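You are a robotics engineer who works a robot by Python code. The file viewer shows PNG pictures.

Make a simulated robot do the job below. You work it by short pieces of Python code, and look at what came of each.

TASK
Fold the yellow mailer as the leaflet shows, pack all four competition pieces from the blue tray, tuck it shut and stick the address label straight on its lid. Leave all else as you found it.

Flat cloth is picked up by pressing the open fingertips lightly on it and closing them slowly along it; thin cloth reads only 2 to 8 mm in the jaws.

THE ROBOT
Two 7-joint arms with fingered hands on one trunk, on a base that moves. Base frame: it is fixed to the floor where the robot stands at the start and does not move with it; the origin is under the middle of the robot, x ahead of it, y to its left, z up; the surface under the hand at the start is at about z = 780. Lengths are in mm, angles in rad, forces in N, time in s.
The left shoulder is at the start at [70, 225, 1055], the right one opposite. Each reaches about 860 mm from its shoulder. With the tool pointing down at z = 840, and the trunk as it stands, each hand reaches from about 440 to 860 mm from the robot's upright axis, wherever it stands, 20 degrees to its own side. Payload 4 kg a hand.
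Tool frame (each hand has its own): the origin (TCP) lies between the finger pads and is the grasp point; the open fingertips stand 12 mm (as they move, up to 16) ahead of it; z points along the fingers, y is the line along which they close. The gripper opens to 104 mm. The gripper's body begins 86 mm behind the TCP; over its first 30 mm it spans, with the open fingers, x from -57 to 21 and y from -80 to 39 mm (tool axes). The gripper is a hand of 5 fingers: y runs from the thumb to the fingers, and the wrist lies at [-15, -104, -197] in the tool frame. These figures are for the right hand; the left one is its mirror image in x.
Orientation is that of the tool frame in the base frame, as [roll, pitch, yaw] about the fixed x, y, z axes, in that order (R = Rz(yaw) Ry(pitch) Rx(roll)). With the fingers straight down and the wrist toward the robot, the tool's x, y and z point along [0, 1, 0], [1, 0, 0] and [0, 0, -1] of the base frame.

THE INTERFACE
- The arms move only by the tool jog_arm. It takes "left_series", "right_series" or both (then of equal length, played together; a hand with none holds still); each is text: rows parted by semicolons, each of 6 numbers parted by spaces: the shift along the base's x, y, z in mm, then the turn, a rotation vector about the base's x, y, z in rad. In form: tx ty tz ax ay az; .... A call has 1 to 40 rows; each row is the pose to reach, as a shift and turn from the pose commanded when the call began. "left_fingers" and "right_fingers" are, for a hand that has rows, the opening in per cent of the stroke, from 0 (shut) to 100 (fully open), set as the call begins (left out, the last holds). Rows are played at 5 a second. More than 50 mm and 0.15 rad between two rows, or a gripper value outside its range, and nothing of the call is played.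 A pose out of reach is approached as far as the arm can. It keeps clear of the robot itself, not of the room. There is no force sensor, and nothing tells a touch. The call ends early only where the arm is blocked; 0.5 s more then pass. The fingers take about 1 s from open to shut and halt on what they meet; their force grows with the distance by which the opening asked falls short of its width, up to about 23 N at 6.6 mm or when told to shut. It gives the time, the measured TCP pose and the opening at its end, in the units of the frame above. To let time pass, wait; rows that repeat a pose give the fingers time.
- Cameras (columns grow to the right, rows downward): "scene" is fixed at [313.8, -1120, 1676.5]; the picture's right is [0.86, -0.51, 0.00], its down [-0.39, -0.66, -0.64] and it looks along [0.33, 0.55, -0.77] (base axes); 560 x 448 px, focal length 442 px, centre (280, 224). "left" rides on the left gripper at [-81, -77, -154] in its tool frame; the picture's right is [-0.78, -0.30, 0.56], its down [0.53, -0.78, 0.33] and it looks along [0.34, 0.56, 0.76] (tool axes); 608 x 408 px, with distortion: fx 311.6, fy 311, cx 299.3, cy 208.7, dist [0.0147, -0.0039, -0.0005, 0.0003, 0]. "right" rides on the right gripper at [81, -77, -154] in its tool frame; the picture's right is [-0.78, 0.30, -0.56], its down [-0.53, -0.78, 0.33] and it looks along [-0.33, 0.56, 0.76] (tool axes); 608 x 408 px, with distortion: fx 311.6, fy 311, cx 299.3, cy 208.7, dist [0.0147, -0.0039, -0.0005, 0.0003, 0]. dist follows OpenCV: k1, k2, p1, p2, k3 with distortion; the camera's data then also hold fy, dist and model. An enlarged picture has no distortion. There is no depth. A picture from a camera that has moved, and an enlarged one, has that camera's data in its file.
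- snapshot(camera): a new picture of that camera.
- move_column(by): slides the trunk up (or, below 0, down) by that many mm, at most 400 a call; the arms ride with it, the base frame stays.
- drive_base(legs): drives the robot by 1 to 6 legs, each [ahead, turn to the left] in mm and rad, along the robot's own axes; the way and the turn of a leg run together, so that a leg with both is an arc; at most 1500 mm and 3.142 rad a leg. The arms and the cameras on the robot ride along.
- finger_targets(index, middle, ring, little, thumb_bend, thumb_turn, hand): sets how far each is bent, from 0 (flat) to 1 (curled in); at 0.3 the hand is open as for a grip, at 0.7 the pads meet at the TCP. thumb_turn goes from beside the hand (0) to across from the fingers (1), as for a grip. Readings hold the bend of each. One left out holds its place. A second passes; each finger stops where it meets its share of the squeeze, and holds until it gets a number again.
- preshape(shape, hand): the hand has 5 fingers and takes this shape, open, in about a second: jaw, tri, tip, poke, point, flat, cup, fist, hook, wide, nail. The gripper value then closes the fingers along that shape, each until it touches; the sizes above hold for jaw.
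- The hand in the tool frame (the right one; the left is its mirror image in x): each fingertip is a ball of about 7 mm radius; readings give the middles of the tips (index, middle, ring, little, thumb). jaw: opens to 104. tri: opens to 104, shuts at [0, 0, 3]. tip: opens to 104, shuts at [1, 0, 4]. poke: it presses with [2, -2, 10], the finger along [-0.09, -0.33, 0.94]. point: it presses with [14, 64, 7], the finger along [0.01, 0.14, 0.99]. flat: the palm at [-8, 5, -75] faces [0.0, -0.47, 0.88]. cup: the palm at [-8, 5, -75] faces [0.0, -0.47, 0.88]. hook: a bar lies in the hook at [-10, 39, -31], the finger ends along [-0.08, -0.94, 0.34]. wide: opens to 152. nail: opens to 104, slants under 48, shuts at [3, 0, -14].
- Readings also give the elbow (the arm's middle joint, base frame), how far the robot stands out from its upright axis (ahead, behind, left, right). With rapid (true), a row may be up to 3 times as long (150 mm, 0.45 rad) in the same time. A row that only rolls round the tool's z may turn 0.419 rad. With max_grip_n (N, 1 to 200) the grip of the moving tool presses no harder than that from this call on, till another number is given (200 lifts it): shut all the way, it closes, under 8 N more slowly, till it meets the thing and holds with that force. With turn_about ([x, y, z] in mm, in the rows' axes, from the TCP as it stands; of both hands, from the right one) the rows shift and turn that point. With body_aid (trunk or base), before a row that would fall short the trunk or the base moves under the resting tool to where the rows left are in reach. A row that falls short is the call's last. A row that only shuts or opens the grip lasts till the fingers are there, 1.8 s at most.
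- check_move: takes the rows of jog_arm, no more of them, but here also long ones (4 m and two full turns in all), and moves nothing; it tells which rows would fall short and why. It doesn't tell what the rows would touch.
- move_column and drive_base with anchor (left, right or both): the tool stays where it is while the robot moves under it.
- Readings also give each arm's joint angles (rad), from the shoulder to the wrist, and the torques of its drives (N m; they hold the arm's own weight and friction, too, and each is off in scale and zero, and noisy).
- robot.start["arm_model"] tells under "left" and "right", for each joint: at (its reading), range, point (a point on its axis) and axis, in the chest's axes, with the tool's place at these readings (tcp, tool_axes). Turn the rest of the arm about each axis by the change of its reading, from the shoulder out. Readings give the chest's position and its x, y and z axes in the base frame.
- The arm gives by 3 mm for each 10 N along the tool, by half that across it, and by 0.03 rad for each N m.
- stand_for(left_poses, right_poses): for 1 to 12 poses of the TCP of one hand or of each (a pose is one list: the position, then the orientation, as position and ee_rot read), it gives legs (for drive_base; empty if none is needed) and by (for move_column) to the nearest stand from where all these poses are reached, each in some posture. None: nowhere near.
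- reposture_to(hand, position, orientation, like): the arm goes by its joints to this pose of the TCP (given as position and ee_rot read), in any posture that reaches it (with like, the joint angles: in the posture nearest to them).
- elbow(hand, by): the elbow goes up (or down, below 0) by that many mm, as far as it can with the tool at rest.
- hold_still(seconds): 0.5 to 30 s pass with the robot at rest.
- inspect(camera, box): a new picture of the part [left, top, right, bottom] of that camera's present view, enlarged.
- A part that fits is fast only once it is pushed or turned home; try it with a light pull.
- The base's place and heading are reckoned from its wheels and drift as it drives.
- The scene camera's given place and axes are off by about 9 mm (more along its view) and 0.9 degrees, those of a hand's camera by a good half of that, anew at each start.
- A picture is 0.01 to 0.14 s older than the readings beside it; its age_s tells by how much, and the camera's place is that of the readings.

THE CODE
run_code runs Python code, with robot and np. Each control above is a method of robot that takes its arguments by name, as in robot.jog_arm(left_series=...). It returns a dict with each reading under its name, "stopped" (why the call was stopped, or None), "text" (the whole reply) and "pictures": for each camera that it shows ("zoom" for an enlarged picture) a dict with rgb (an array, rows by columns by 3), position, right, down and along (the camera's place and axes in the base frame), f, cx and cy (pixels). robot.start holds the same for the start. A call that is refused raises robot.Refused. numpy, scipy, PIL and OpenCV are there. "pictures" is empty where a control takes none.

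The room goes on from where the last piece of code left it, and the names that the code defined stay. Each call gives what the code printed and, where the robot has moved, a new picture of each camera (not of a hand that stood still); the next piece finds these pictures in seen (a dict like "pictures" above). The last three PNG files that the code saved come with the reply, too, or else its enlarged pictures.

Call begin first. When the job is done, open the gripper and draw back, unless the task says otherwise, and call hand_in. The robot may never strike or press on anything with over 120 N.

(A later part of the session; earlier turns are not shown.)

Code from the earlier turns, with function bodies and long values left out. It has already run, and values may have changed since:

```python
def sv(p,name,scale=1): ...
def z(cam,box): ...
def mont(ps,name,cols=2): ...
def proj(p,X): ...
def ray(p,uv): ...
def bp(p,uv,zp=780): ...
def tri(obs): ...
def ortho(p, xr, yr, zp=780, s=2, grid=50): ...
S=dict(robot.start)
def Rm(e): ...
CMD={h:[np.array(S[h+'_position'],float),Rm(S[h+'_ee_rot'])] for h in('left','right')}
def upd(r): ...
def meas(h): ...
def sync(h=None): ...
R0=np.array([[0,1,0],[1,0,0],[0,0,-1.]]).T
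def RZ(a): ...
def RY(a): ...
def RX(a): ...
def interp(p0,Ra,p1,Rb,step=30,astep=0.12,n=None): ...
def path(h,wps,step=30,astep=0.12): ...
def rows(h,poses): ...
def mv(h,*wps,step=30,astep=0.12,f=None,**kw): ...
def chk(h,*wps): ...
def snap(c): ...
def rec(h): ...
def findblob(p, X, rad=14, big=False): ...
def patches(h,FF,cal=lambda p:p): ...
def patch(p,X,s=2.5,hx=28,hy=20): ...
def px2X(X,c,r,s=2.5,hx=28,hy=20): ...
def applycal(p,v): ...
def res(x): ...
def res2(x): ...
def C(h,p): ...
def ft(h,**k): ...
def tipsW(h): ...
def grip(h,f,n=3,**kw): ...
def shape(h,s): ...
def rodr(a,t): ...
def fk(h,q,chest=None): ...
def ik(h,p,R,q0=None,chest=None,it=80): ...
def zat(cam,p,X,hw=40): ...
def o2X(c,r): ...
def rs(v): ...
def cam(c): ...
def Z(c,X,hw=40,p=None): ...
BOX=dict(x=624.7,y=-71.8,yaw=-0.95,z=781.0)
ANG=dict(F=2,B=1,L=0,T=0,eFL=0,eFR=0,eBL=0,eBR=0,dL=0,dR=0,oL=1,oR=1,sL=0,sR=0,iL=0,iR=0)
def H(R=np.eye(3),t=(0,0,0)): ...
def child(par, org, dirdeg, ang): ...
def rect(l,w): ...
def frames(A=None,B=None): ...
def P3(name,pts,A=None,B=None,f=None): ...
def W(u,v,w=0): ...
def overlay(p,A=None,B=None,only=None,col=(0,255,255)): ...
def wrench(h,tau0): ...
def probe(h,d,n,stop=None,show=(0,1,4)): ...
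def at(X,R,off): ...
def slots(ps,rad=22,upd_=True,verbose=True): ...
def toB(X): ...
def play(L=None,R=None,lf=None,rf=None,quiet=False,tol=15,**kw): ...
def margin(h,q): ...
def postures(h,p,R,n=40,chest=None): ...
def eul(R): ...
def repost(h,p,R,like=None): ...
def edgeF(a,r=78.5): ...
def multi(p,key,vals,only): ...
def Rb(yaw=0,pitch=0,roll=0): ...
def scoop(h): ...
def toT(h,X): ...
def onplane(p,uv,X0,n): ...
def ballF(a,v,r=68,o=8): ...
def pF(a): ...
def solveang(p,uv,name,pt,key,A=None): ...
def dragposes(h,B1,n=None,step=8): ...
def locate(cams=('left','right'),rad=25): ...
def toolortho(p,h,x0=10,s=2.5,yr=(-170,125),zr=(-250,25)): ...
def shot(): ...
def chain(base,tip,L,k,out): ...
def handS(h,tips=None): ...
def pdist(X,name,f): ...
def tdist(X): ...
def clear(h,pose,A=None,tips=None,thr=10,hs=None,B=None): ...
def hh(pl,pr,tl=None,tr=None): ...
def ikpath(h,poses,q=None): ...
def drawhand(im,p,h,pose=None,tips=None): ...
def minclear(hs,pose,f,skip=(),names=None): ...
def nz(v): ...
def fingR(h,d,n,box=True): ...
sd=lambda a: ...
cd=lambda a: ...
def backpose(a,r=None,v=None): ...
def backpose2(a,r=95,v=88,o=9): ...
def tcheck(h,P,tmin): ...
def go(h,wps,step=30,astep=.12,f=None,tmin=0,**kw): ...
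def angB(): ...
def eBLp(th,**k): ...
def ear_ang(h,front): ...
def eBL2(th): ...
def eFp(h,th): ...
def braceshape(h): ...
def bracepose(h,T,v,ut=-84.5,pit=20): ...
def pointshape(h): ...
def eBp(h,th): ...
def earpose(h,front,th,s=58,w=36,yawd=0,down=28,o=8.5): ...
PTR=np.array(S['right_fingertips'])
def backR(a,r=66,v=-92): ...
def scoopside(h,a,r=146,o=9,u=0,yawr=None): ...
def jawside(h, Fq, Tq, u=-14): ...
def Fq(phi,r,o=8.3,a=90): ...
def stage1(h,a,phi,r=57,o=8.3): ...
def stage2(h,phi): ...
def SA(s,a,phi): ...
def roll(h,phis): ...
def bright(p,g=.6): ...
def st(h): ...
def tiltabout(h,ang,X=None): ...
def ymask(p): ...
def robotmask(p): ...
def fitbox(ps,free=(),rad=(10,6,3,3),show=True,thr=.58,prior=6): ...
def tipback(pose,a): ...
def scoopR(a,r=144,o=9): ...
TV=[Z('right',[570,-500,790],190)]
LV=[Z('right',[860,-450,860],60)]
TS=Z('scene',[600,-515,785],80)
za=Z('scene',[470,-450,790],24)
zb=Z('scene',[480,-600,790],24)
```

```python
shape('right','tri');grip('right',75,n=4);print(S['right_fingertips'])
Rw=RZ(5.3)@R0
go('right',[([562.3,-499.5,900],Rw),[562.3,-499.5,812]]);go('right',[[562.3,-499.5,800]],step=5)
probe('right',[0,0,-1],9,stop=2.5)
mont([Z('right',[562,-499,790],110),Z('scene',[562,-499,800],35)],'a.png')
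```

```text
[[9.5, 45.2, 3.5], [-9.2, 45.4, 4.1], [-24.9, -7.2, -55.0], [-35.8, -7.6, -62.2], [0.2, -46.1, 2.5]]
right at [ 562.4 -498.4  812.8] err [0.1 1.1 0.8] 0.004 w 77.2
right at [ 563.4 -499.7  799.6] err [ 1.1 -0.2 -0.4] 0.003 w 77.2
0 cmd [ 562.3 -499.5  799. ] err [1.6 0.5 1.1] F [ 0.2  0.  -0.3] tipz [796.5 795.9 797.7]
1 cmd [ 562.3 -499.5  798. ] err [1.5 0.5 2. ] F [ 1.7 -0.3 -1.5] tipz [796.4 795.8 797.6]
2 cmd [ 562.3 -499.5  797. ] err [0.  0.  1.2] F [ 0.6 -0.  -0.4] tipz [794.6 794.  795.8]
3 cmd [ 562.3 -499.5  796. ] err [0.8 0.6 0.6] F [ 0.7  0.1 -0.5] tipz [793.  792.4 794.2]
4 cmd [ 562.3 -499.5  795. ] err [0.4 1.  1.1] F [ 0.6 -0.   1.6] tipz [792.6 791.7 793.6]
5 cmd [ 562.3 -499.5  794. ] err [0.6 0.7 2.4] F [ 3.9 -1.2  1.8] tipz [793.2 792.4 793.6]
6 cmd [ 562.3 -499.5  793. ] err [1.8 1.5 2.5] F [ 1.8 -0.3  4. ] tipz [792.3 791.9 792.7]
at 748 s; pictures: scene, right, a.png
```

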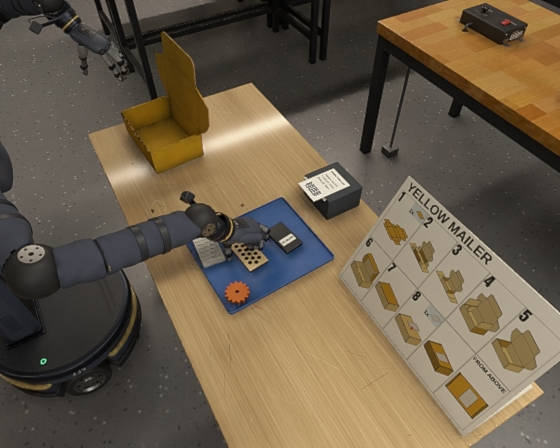

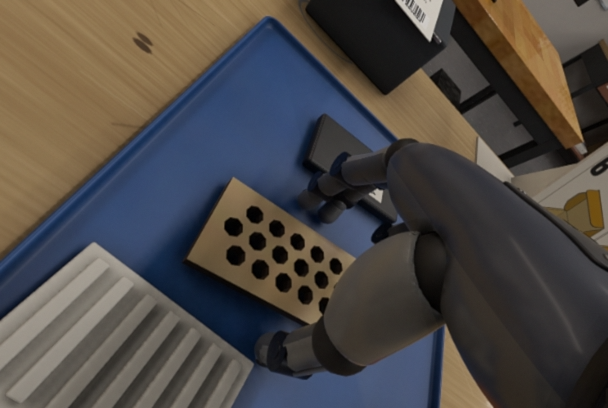

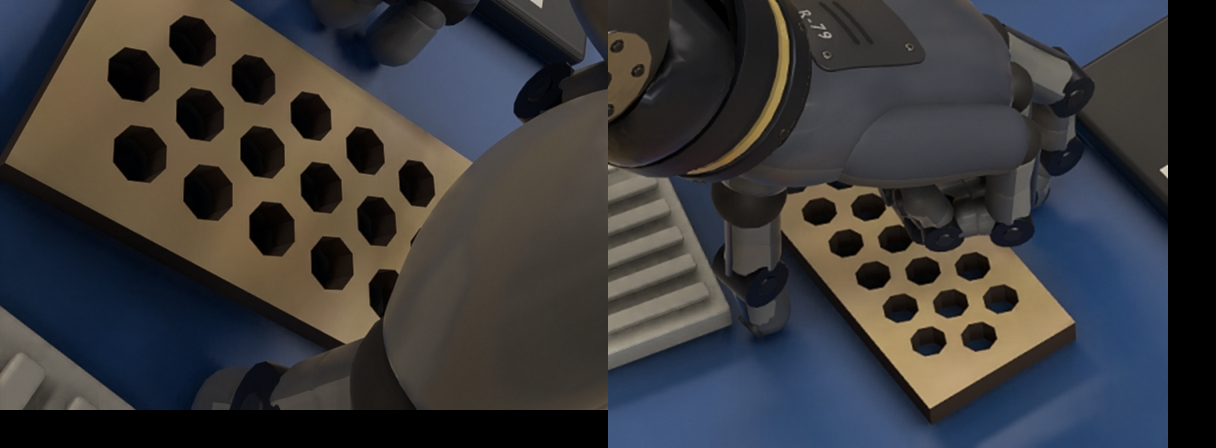

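```python
mv('right',[562.3,-499.5,795.7],quiet=True)
grip('right',0,n=6,max_grip_n=14);print(S['right_width'],S['right_fingertips'])
mv('right',[562.3,-499.5,830],step=8);print(S['right_width'])
mont([Z('scene',[562,-499,830],35)],'a.png',1)
```

```text
47.4 [[8.0, 30.8, 3.8], [-8.4, 32.0, 4.1], [-25.0, -7.2, -63.1], [-36.5, -8.1, -67.9], [0.3, -32.6, 3.0]]
right at [ 562.4 -499.2  829.3] err [ 0.1  0.3 -0.7] 0.004 w 47.4
47.4
at 755 s; pictures: scene, right, a.png
```

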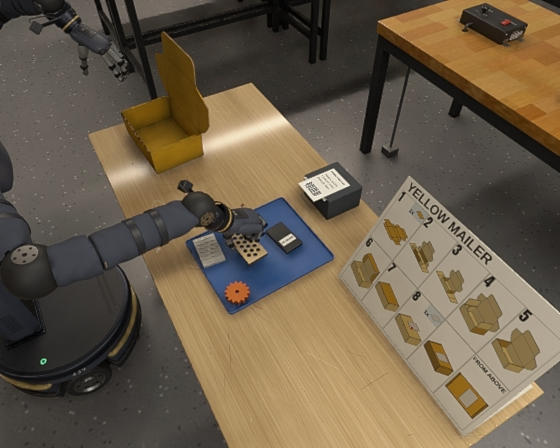

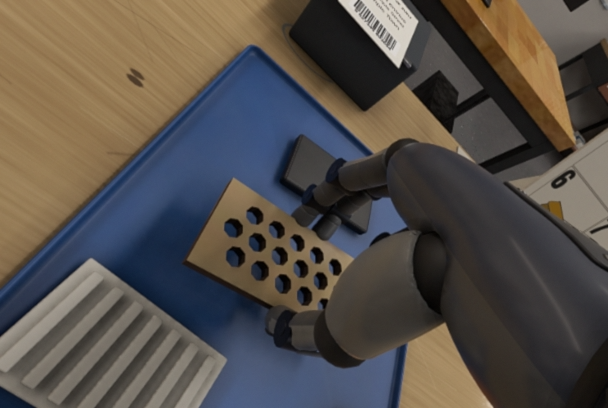

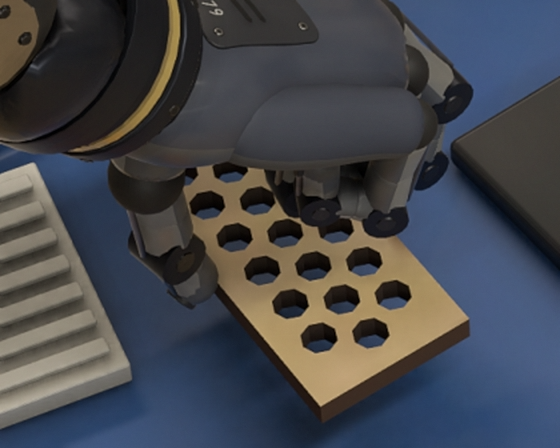

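```python
go('left',[([430,330,1000],RZ(-50)@R0)],step=40)
def place(zt,u=-2,v=0,yaw=0,f=68):
    R=Rb(yaw);X=W(u,v,0);print(clear('right',(np.r_[X[:2],zt],R),thr=14))
    p=CMD['right'][0]
    go('right',[[p[0],p[1],900],([520,-280,930],R),np.r_[X[:2]-[8,0],930],np.r_[X[:2],zt+60],np.r_[X[:2],zt+8]],step=30)
    probe('right',[0,0,-2],5,stop=2.2,show=(0,4))
    grip('right',f-12,n=2);grip('right',f,n=3,max_grip_n=200)
    go('right',[CMD['right'][0]+[0,0,30]],step=10);go('right',[np.r_[X[:2]-[10,0],940]])
place(793.5)
```

```text
left at [ 430.9  330.6 1000. ] err [0.9 0.6 0. ] 0.007 w 96.2
middle3/base:0.4 index3/base:0.7 thumb3/base:1.3 middle3/table:2.4 index3/table:2.7 thumb3/table:3.3 middle2/base:10.3 middle2/table:12.3 index2/base:12.6
right at [540.6  15.7 801.6] err [-0.4  1.2  0.1] 0.005 w 46.9
0 cmd [541.   14.5 799.5] err [1.7 2.4 1.1] F [-2.3 -2.9  3.3] tipz [796.7 797.6]
right at [542.3  15.  829.2] err [ 1.3  0.5 -0.3] 0.005 w 72.2
right at [531.7  15.  940.8] err [0.7 0.5 0.8] 0.005 w 72.2
at 771 s; pictures: scene, right, left
```

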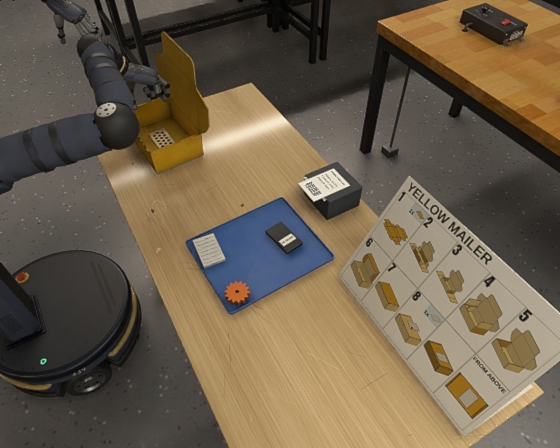

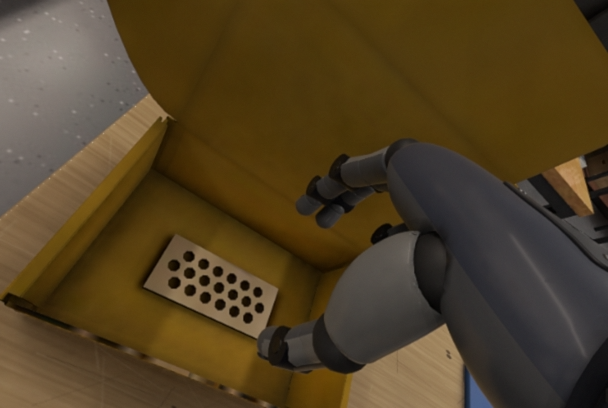

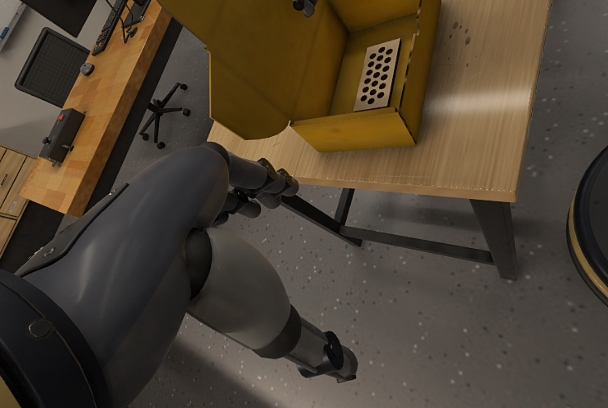

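```python
def pick(x,y,yaw,f=72,zg=795.7):
    R=RZ(yaw)@R0
    go('right',[([520,-280,935],R),[x,y,900],[x,y,815]],f=f,step=35);go('right',[[x,y,zg]],step=4,tmin=1)
    grip('right',0,n=6,max_grip_n=14);print(S['right_width'],S['right_fingertips'])
    mv('right',[x,y,zg+35],step=8);print(S['right_width'])
def place(zt,u=-2,v=0,yaw=0,f=68):
    R=Rb(yaw);X=W(u,v,0);p=CMD['right'][0]
    go('right',[[p[0],p[1],900],([520,-280,930],R),np.r_[X[:2]-[8,0],930],np.r_[X[:2],zt+60],np.r_[X[:2],zt+10]],step=30)
    print(S['right_width']);go('right',[np.r_[X[:2],zt]],step=2.5)
    grip('right',f-12,n=2);grip('right',f,n=3,max_grip_n=200)
    go('right',[CMD['right'][0]+[0,0,30]],step=10);go('right',[np.r_[X[:2]-[10,0],940]])
pick(667,-512,6.7)
mont([Z('scene',[667,-512,830],35)],'a.png',1)
```

```text
right at [ 665.1 -511.6  815.1] err [-1.9  0.4  0.1] 0.003 w 76.7
right at [ 667.7 -511.4  795.9] err [0.7 0.6 0.2] 0.002 w 76.7
47.0 [[9.3, 29.0, 3.0], [-9.3, 30.2, 4.7], [-24.9, -6.9, -61.3], [-36.7, -8.4, -67.1], [-0.2, -33.5, 2.4]]
right at [ 666.3 -513.   830.1] err [-0.7 -1.  -0.6] 0.001 w 46.5
46.5
at 784 s; pictures: scene, right, a.png
```

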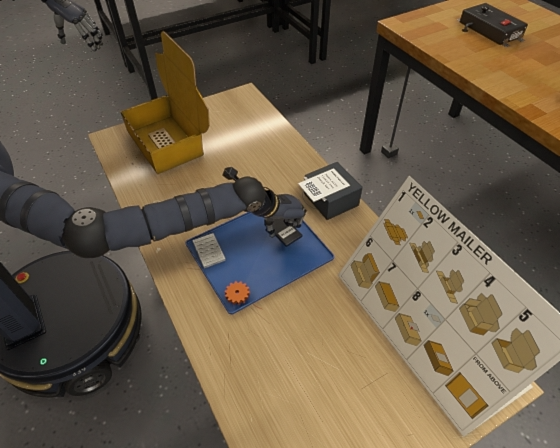

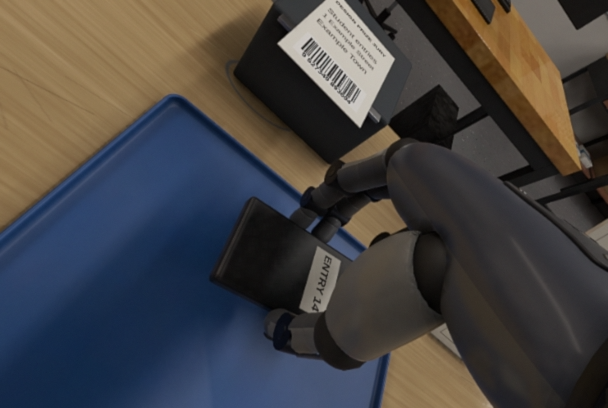

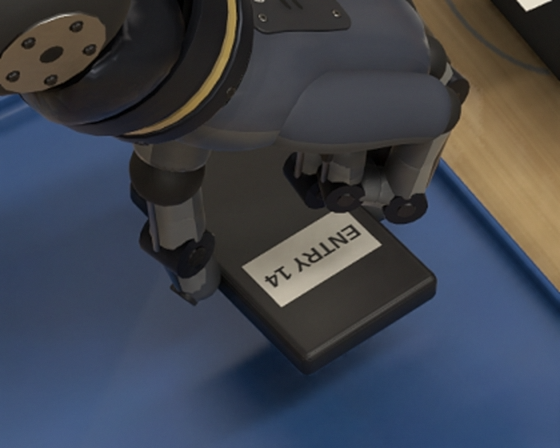

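```python
LV.append(cam('right'))
place(804.3)
mont([Z('scene',W(0,0,20),35)],'a.png',1)
```

```text
right at [539.5  14.3 814.5] err [-1.5 -0.2  0.2] 0.004 w 46.2
46.2
right at [541.   15.  803.9] err [ 0.   0.5 -0.4] 0.004 w 46.5
right at [540.4  14.2 834.7] err [-0.6 -0.3  0.4] 0.003 w 70.2
right at [530.   14.2 939.6] err [-1.  -0.3 -0.4] 0.005 w 70.2
at 799 s; pictures: scene, right, a.png
```

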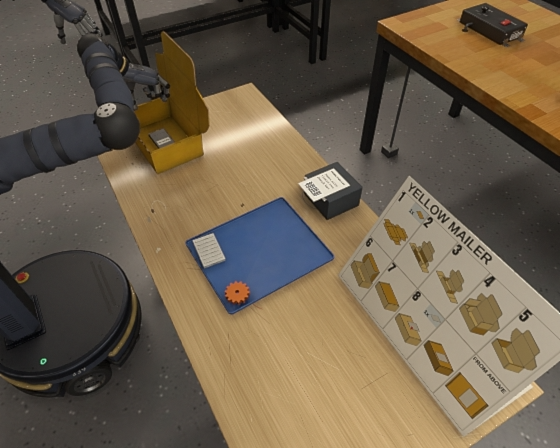

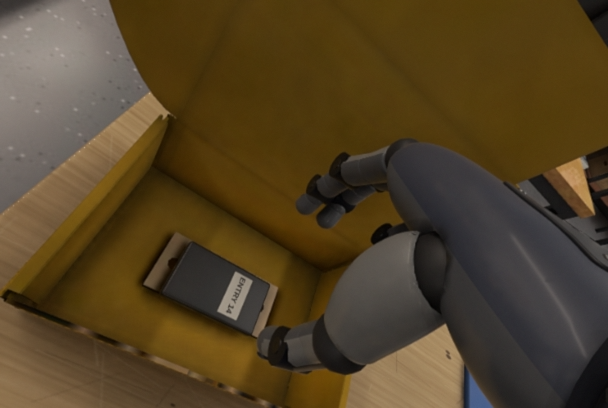

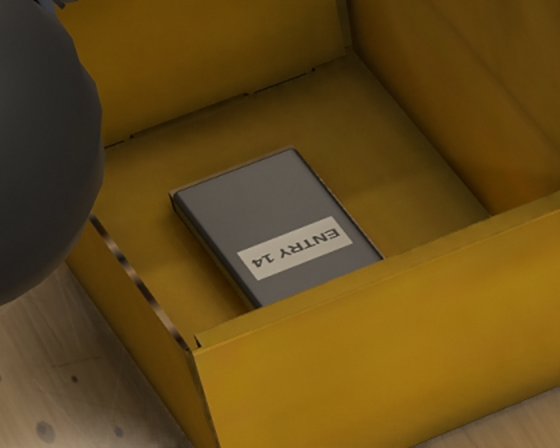

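```python
grip('right',90,n=3);TH=np.array(S['right_fingertips'][4])
Rw=RZ(-3)@RY(-2)@R0
go('right',[([520,-280,935],R0),at([451,-432,880],Rw,TH),at([451,-432,806],Rw,TH)],step=35)
ps=[Z('scene',[455,-432,795],22)]
probe('right',[0,0,-2],5,show=(0,4));print(tipsW('right')[4])
ps+=[Z('scene',[455,-432,795],22),Z('right',tipsW('right')[4],90)]
mont(ps,'a.png',3)
```

```text
right at [ 504.2 -435.2  810.3] err [-0.8 -0.6  0.1] 0.006 w 94.7
0 cmd [ 505.  -434.6  808.2] err [ 0.2  1.3 -0.4] F [-1.5  0.3  1.5] tipz [806.  803.8]
1 cmd [ 505.  -434.6  806.2] err [ 0.1 -0.5 -0.4] F [0.9 1.  0.1] tipz [804.1 801.7]
2 cmd [ 505.  -434.6  804.2] err [-0.4 -0.5 -0.7] F [-1.2  0.6  1.3] tipz [801.7 799.5]
3 cmd [ 505.  -434.6  802.2] err [-0.  -0.6 -0.5] F [-1.4  0.6  1.5] tipz [799.9 797.7]
4 cmd [ 505.  -434.6  800.2] err [1.  0.2 0.7] F [0.7 1.1 1.1] tipz [799.1 795.8]
[ 451.59084223 -431.92321713  795.7775887 ]
at 810 s; pictures: scene, right, a.png
```

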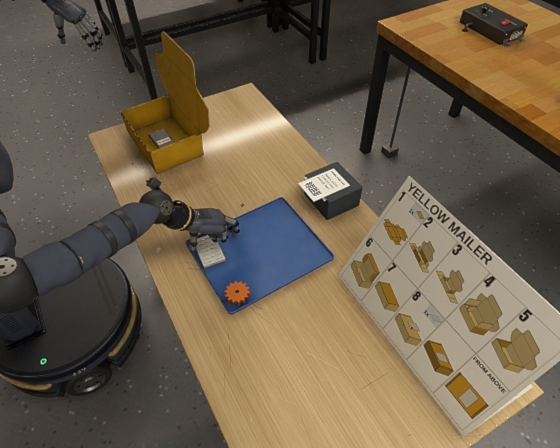

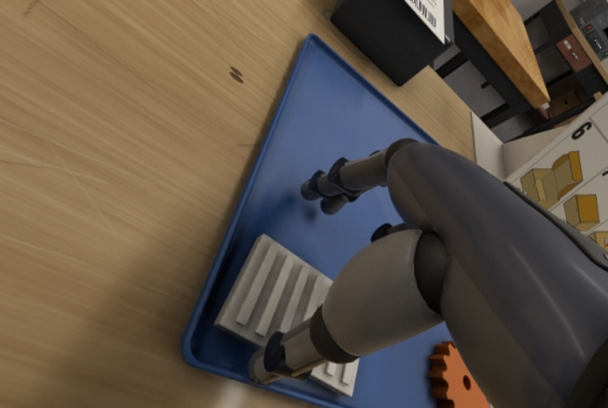

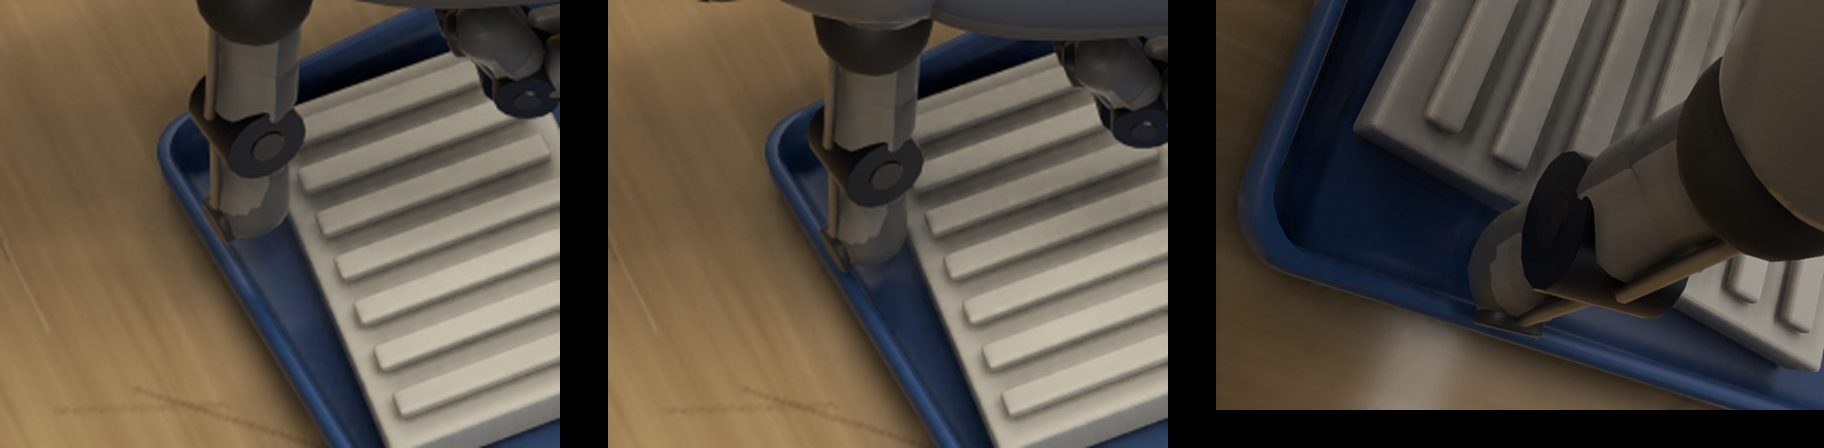

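```python
p=CMD['right'][0].copy()
mv('right',p+[4,0,-1],p+[8,-4,-2.5],p+[28,-16,-2.5],step=3)
mv('right',CMD['right'][0]+[-4,0,40],step=10)
go('right',[([470,-540,940],RZ(25)@R0)])
pz=Z('scene',[500,-510,795],55);pr=cam('right')
mont([ortho(q,(430,580),(-660,-370),795,s=2.2) for q in(pr,pz)],'a.png',2)
```

```text
right at [ 533.6 -450.9  798.2] err [ 0.6 -0.3  0.5] 0.008 w 95.3
right at [ 529.1 -451.6  837.5] err [ 0.1 -1.  -0.2] 0.007 w 95.2
right at [ 469.4 -540.6  940.4] err [-0.6 -0.6  0.4] 0.005 w 95.2
at 818 s; pictures: scene, right, a.png
```

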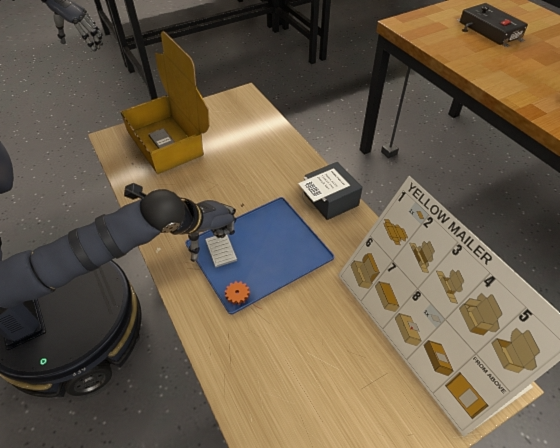

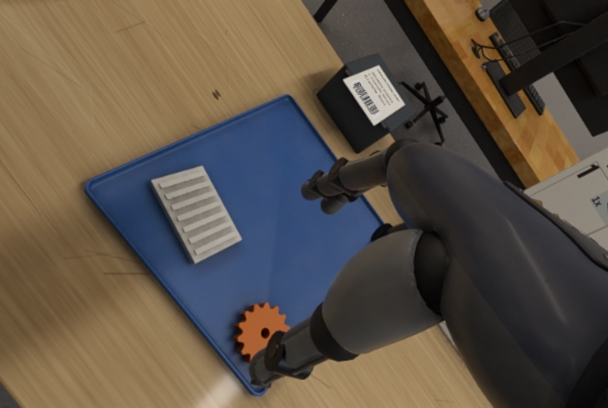

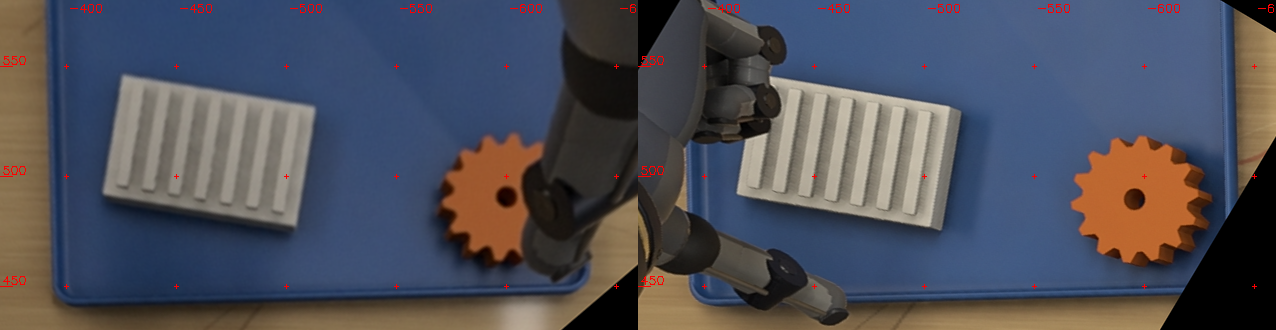

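```python
def pick(x,y,yaw,f=72,zg=795.7):
    R=RZ(yaw)@R0
    go('right',[([x,y,900],R),[x,y,815]],f=f,step=35);go('right',[[x,y,zg]],step=4,tmin=1)
    grip('right',0,n=6,max_grip_n=14);print(S['right_width'],S['right_fingertips'])
    mv('right',[x,y,zg+35],step=8);print(S['right_width'])
pick(511.6,-465,-9.4)
mont([Z('scene',[511,-465,830],35)],'a.png',1)
```

```text
right at [ 512.4 -465.4  814.1] err [ 0.8 -0.4 -0.9] 0.004 w 75.2
right at [ 509.7 -464.9  795.4] err [-1.9  0.1 -0.3] 0.005 w 75.1
49.9 [[8.7, 31.7, 4.0], [-8.9, 31.7, 3.9], [-25.1, -7.4, -60.0], [-35.6, -7.8, -65.7], [0.0, -34.4, 3.2]]
right at [ 511.8 -465.6  829.6] err [ 0.2 -0.6 -1.1] 0.005 w 49.6
49.6
at 828 s; pictures: scene, right, a.png
```

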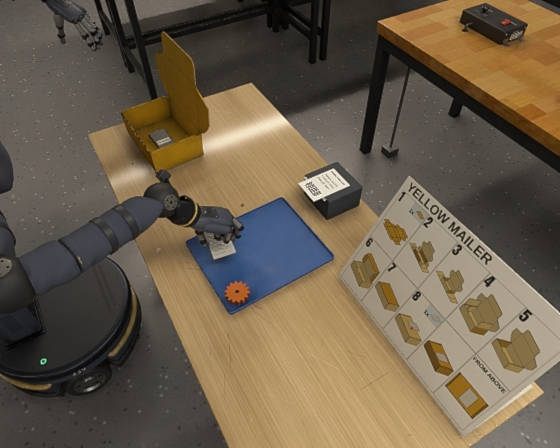

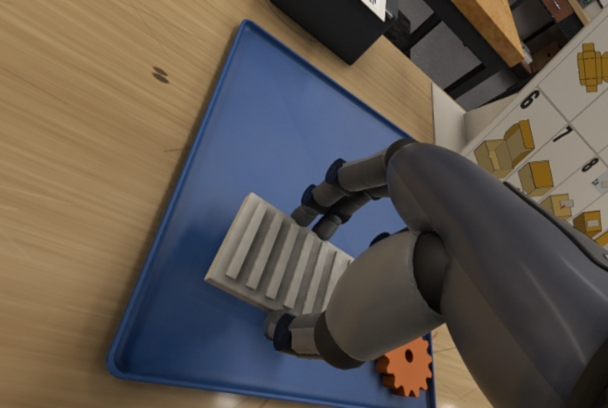

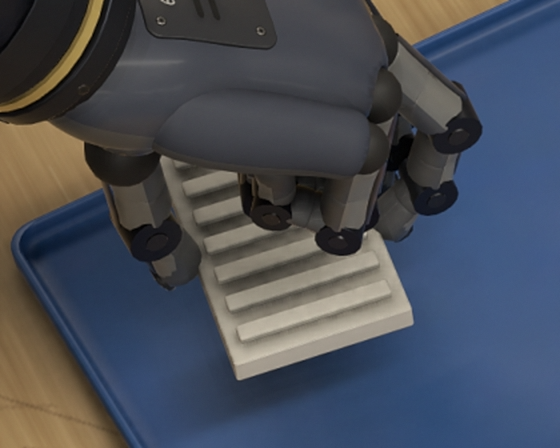

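```python
place(816.7)
ps=[Z('scene',W(0,0,30),35)]
grip('right',90,n=3);TH=np.array(S['right_fingertips'][4])
Rw=RZ(32)@RY(-2)@R0
go('right',[([520,-280,935],R0),at([456,-617,880],Rw,TH),at([456,-617,806],Rw,TH)],step=35)
ps+=[Z('scene',[460,-612,795],22),Z('right',tipsW('right')[4],90)]
mont(ps,'a.png',3)
```

```text
right at [540.1  15.  825.5] err [-0.9  0.5 -1.2] 0.006 w 49.0
49.0
right at [540.   14.9 815.9] err [-1.   0.4 -0.8] 0.006 w 49.0
right at [539.9  14.3 846.3] err [-1.1 -0.2 -0.4] 0.006 w 72.8
right at [529.8  14.5 941.5] err [-1.2  0.   1.5] 0.006 w 72.8
right at [ 501.9 -587.9  808.2] err [-0.9 -0.4 -1.9] 0.003 w 94.6
at 848 s; pictures: scene, right, a.png
```

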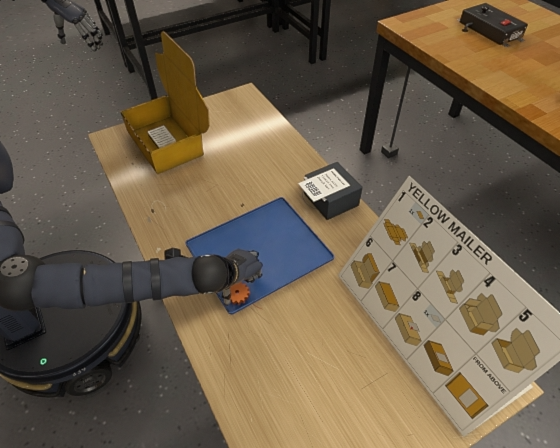

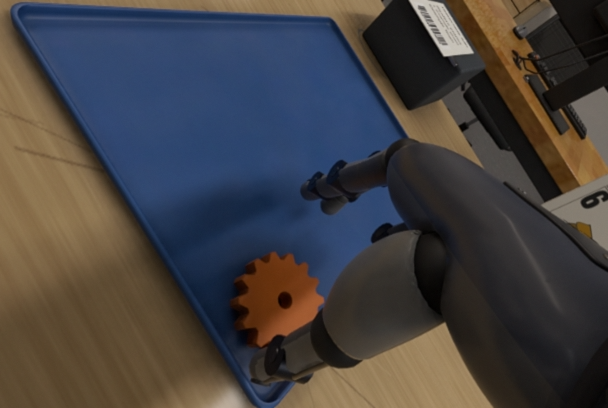

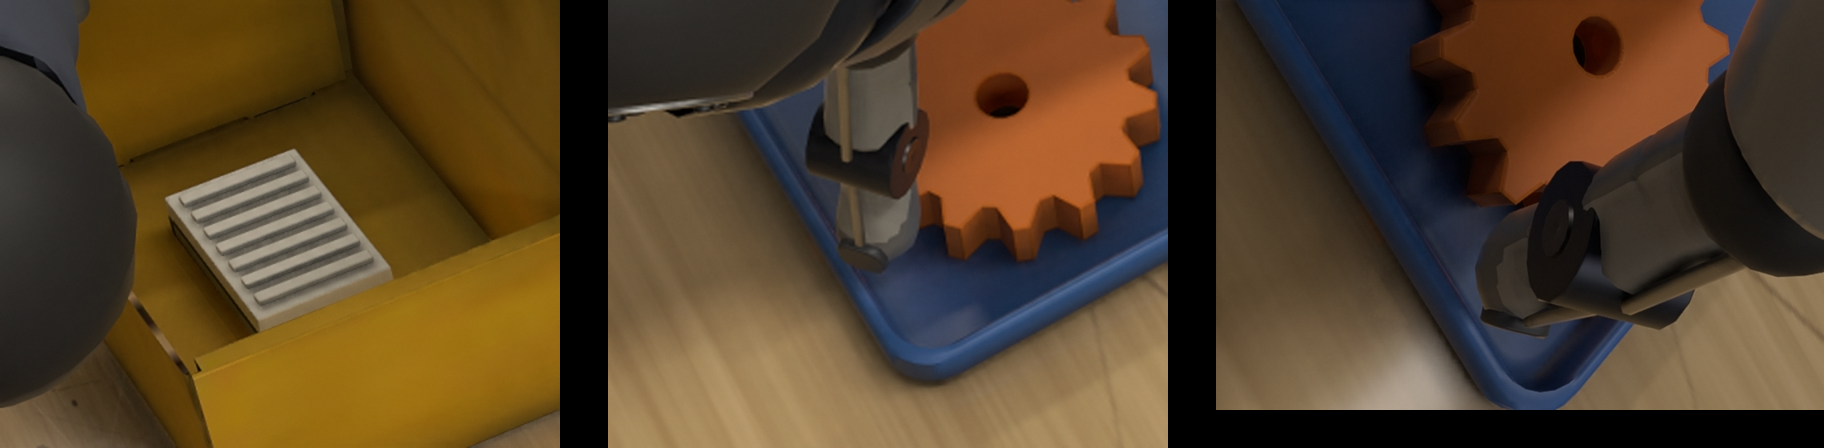

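```python
mv('right',CMD['right'][0]+[0,-1,-11],step=2);print(tipsW('right')[4])
d=np.array([cd(32),sd(32),0])
mv('right',CMD['right'][0]+28*d,step=3);mv('right',CMD['right'][0]-5*d+[0,0,40],step=10)
pz=Z('scene',[505,-590,795],35);pr=cam('right')
mont([ortho(q,(440,570),(-650,-530),797,s=3) for q in(pr,pz)],'a.png',2)
```

```text
right at [ 502.  -587.6  799.6] err [-0.8  0.9  0.5] 0.004 w 94.5
[ 455.1312523  -616.91741315  795.37510059]
right at [ 526.5 -572.3  799.2] err [-0.   1.4  0.1] 0.002 w 96.0
right at [ 522.2 -575.5  838.5] err [-0.1  0.8 -0.6] 0.002 w 96.0
at 856 s; pictures: scene, right, a.png
```

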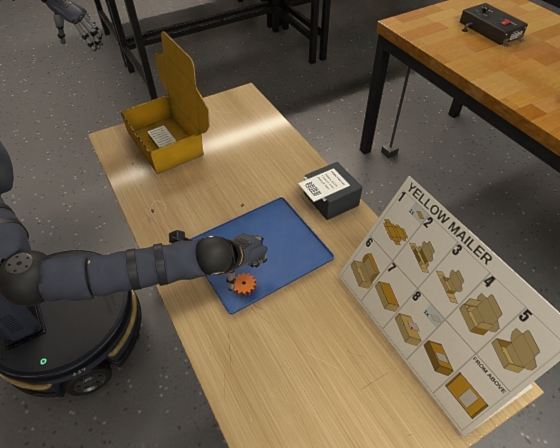

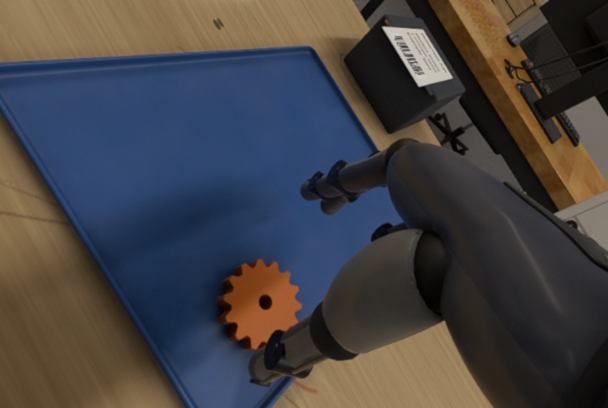

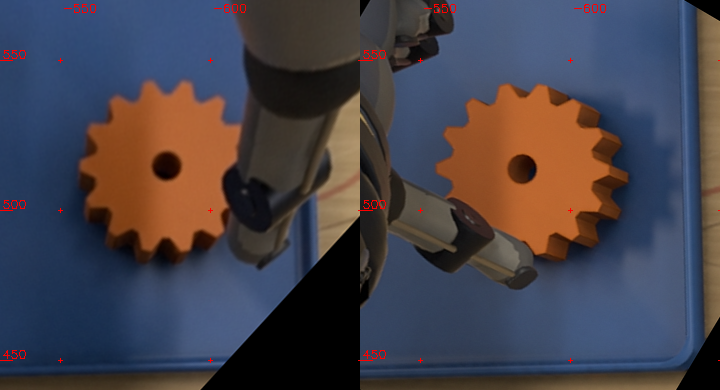

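```python
pick(514.3,-585,8,f=76,zg=796)
mont([Z('scene',[514,-585,830],35)],'a.png',1)
```

```text
right at [ 513.6 -586.   815.5] err [-0.7 -1.   0.5] 0.006 w 79.1
right at [ 514.8 -585.3  795.2] err [ 0.5 -0.3 -0.8] 0.006 w 79.1
48.0 [[9.0, 30.0, 3.8], [-9.0, 32.3, 4.1], [-24.4, -7.2, -62.3], [-36.0, -8.4, -66.9], [-0.5, -32.3, 3.0]]
right at [ 514.  -584.8  830.4] err [-0.3  0.2 -0.6] 0.007 w 47.9
47.9
at 866 s; pictures: scene, right, a.png
```

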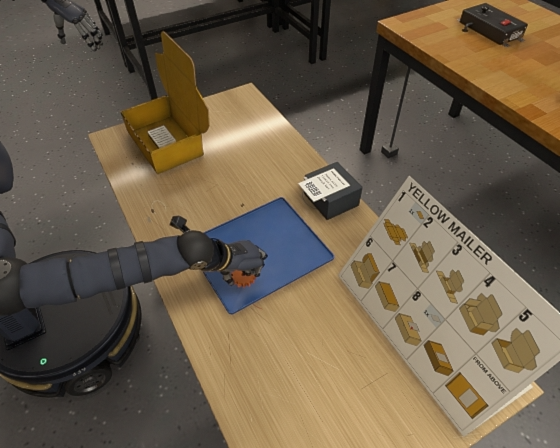

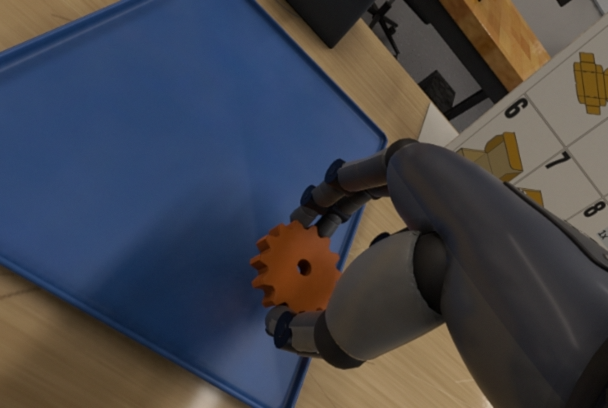

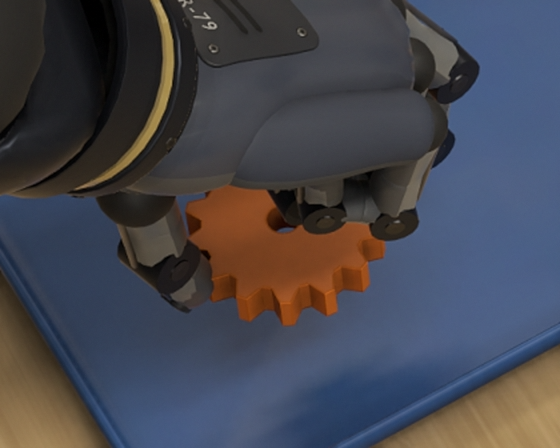

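```python
place(829.5,f=72)
ps=[Z('scene',W(0,0,30),35)]
go('right',[([440,-260,1000],RZ(45)@R0)],astep=.14)
go('left',[([450,190,990],RZ(-45)@R0)])
ims=fitbox([cam('left'),cam('right'),Z('scene',W(0,0,100),95)],['B','L','T','dL','dR'],rad=(10,6,3))
mont(ps+[ims[0]],'a.png',2)
```

```text
right at [541.1  15.5 838.8] err [ 0.1  1.  -0.7] 0.003 w 46.7
46.7
right at [539.9  14.7 829.3] err [-1.1  0.2 -0.2] 0.003 w 46.7
right at [540.8  14.8 860.2] err [-0.2  0.3  0.7] 0.003 w 75.7
right at [531.7  15.  940. ] err [0.7 0.5 0. ] 0.003 w 75.8
right at [ 440.1 -260.7 1000. ] err [ 0.1 -0.7  0. ] 0.004 w 75.8
left at [448.9 188.1 990.9] err [-1.1 -1.9  0.9] 0.002 w 96.2
{'x': 542.3, 'y': 14.3, 'yaw': 3.1, 'B': 83.7, 'L': 0.8, 'T': 3.7, 'dL': 1.3, 'dR': 3.6} n [173, 175, 224] mad 1.0
at 885 s; pictures: scene, right, left, a.png
```

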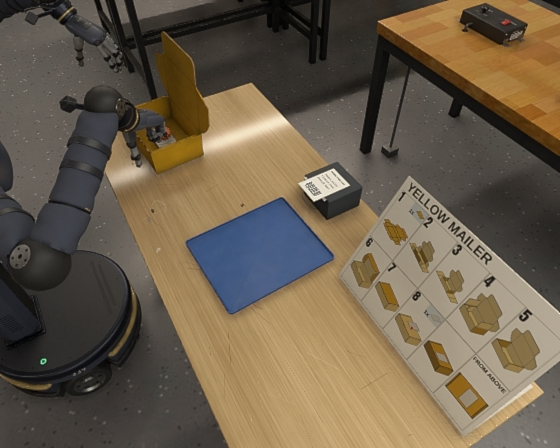

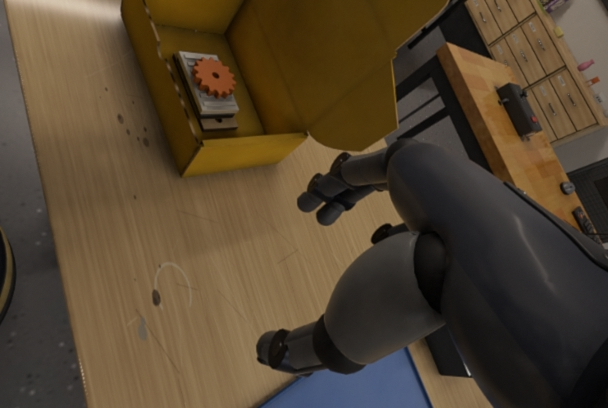

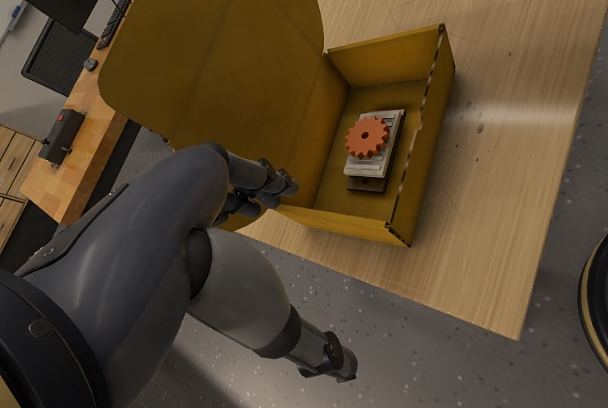

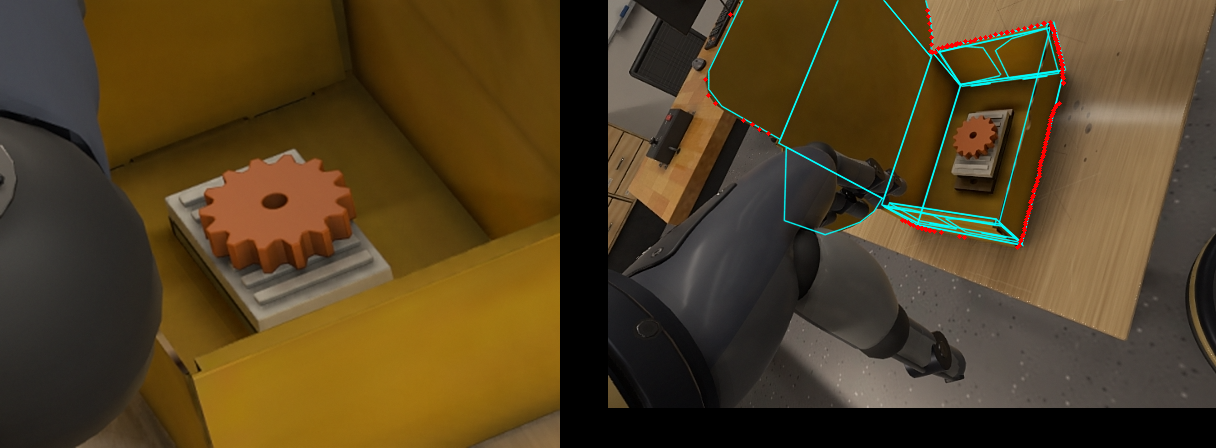

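```python
shape('right','jaw');grip('right',80,n=4);J80=np.array(S['right_fingertips'])
PTL=pointshape('left');print(PTL[0])
def dustA(th): return dict(B=np.interp(th,[-5,10,70,110],[ANG['B'],91,91,84]),L=np.interp(th,[0,15,60,95,135],[1,10,8,2,-4]))
def dustpose(h,th,o=8.3):
    g=1 if h=='left' else -1;k='dL' if g>0 else 'dR'
    r=np.interp(th,[0,30,70,135],[44,44,56,58]);s=np.interp(th,[0,30,70,135],[41,41,44,52])
    X=P3(k,[(s,-g*r,-o)],{**dustA(th),k:th})[0]
    y=np.interp(th,[0,60,135],[-10,5,24]);down=14
    d=np.array([sd(y)*cd(down),-g*cd(y)*cd(down),-sd(down)])
    return at(X,fingR(h,d,[0,0,1]),PTL[0] if g>0 else PTR[0])
holdC=(W(-6,0,12.3),Rb());print(clear('right',holdC,dict(B=91,L=12),thr=14),ikpath('right',[holdC])[0])
q=None
for th in[-25,0,30,60,90,115,138]:
    pose=dustpose('left',th);o,q=ikpath('left',[pose],q);print(th,o,q[3].round(2),clear('left',pose,{**dustA(th),'dL':max(th,0)},thr=12),hh(pose,holdC))
```

```text
[-10.6  95.9 -23.9]
index3/base:-0.6 thumb3/base:1.2 middle3/base:1.3 index3/table:1.4 thumb3/table:3.2 middle3/table:3.3 ring3/base:4.7 ring3/table:6.7 middle1/B:10.5 [(0.0, 0.47)]
-25 [(18.4, 0.29)] 0.35  index3/index1:146
0 [(0.2, 0.17)] 0.2 index3/dL:0.3 index2/dL:0.9 index1/dL:6.4 index3/index1:142
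30 [(0.1, 0.58)] 1.04 index3/dL:0.3 index2/dL:7.2 index3/index1:128
60 [(0.3, 0.67)] 1.36 index3/dL:0.3 index2/dL:10.1 index3/cam:109
90 [(0.1, 0.73)] 1.57 index3/dL:0.3 index2/dL:11.5 index2/cam:97
115 [(0.1, 0.84)] 1.68 index3/dL:0.3 index3/palm:84
138 [(0.1, 0.77)] 1.74 index3/dL:0.3 index2/dL:11.8 index3/palm:72
at 894 s; pictures: scene, right, left
```

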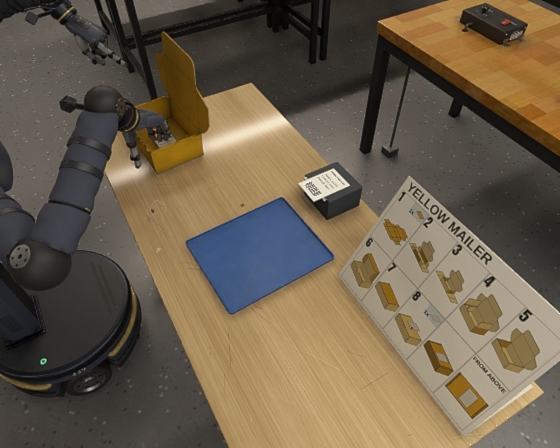

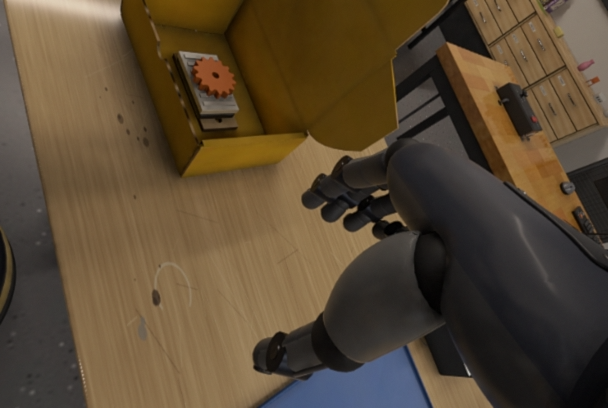

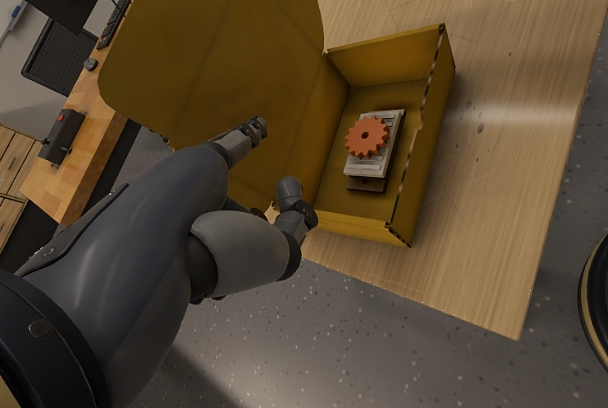

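```python
def dustpose(h,th,o=8.3):
    g=1 if h=='left' else -1;k='dL' if g>0 else 'dR'
    r=np.interp(th,[0,30,70,135],[44,44,56,58]);s=np.interp(th,[0,30,70,135],[41,41,44,52])
    X=P3(k,[(s,-g*r,-o)],{**dustA(th),k:th})[0]
    y=np.interp(th,[0,60,135],[4,8,24]);down=14
    d=np.array([sd(y)*cd(down),-g*cd(y)*cd(down),-sd(down)])
    return at(X,fingR(h,d,[0,0,1]),PTL[0] if g>0 else PTR[0])
Bm=RZ(BOX['yaw']);PTL=np.array(S['left_fingertips'])
p1=dustpose('left',-22);print(ikpath('left',[p1])[0],clear('left',p1,thr=15))
go('left',[(p1[0]+Bm@[-110,110,60],p1[1])],astep=.14)
go('right',[([480,-120,960],Rb()),holdC[0]+[-10,0,150],holdC[0]+[0,0,70],holdC[0]+[0,0,8]],astep=.14)
mv('right',holdC[0]+[0,0,-13],step=3,tol=20);st('right')
go('left',[p1[0]+Bm@[-12,60,5],p1])
go('left',[dustpose('left',t) for t in np.arange(-19,46,3.)],step=6)
print(S['left_fingertips'][0])
A={**dustA(44),'dL':44}
mont([overlay(cam('left'),A,only=['L','dL','B']),overlay(Z('scene',W(60,60,150),55),A,only=['L','dL','B','T','base'])],'a.png')
```

```text
[(0.0, 0.63)] index1/dL:10.7 index2/dL:10.7 index3/dL:13.6
left at [529.7 347.  902.3] err [ 0.4 -1.8  0.9] 0.010 w 50.5
right at [535.6  15.6 801.4] err [-0.7  1.6  0.1] 0.004 w 85.0
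right at [536.8  13.9 793.4] err [ 0.5 -0.1 13.1] 0.015 w 83.0
w 83.0 idx [43.5  5.4  8.2] th [-56.2  -1.    8.3] err [ 0.5 -0.1 13.1]
left at [645.  243.5 841.7] err [-0.1 -1.4  0.3] 0.007 w 50.7
left at [573.7 242.6 845.8] err [0.6 0.4 2. ] 0.017 w 46.4
[-12.8, 91.6, -19.0]
at 911 s; pictures: scene, right, left, a.png
```

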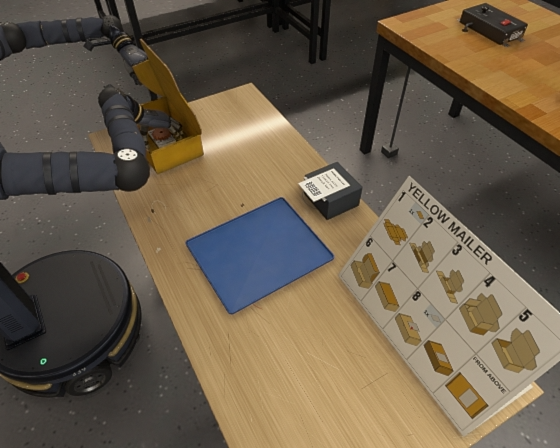

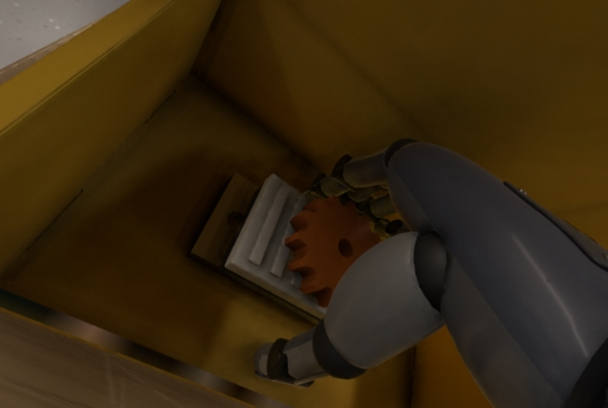

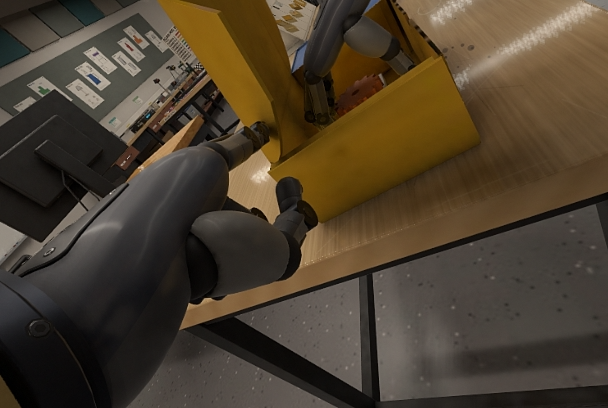

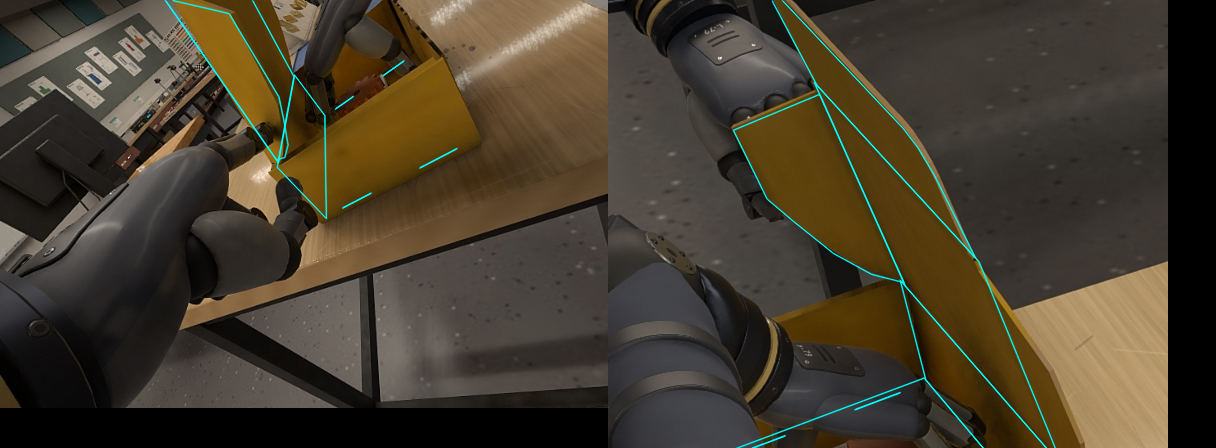

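```python
def dp(h,th,dz=5):
    p,R=dustpose(h,th);return (p+[0,0,dz],R)
go('left',[dp('left',t,np.interp(t,[44,60],[0,5])) for t in np.arange(47,108,3.)],step=6)
print(S['left_fingertips'][0],toB(tipsW('left')[0]).round(1))
A={**dustA(105),'dL':105}
mont([overlay(cam('left'),A,only=['L','dL','B']),overlay(Z('scene',W(60,60,150),55),A,only=['L','dL','B','T','base'])],'a.png')
```

```text
left at [556.7 196.9 866.3] err [ 0.4 -0.4  0.1] 0.007 w 47.1
[-17.9, 92.9, -20.4] [ 33.3 101.5 139. ]
at 916 s; pictures: scene, left, a.png
```

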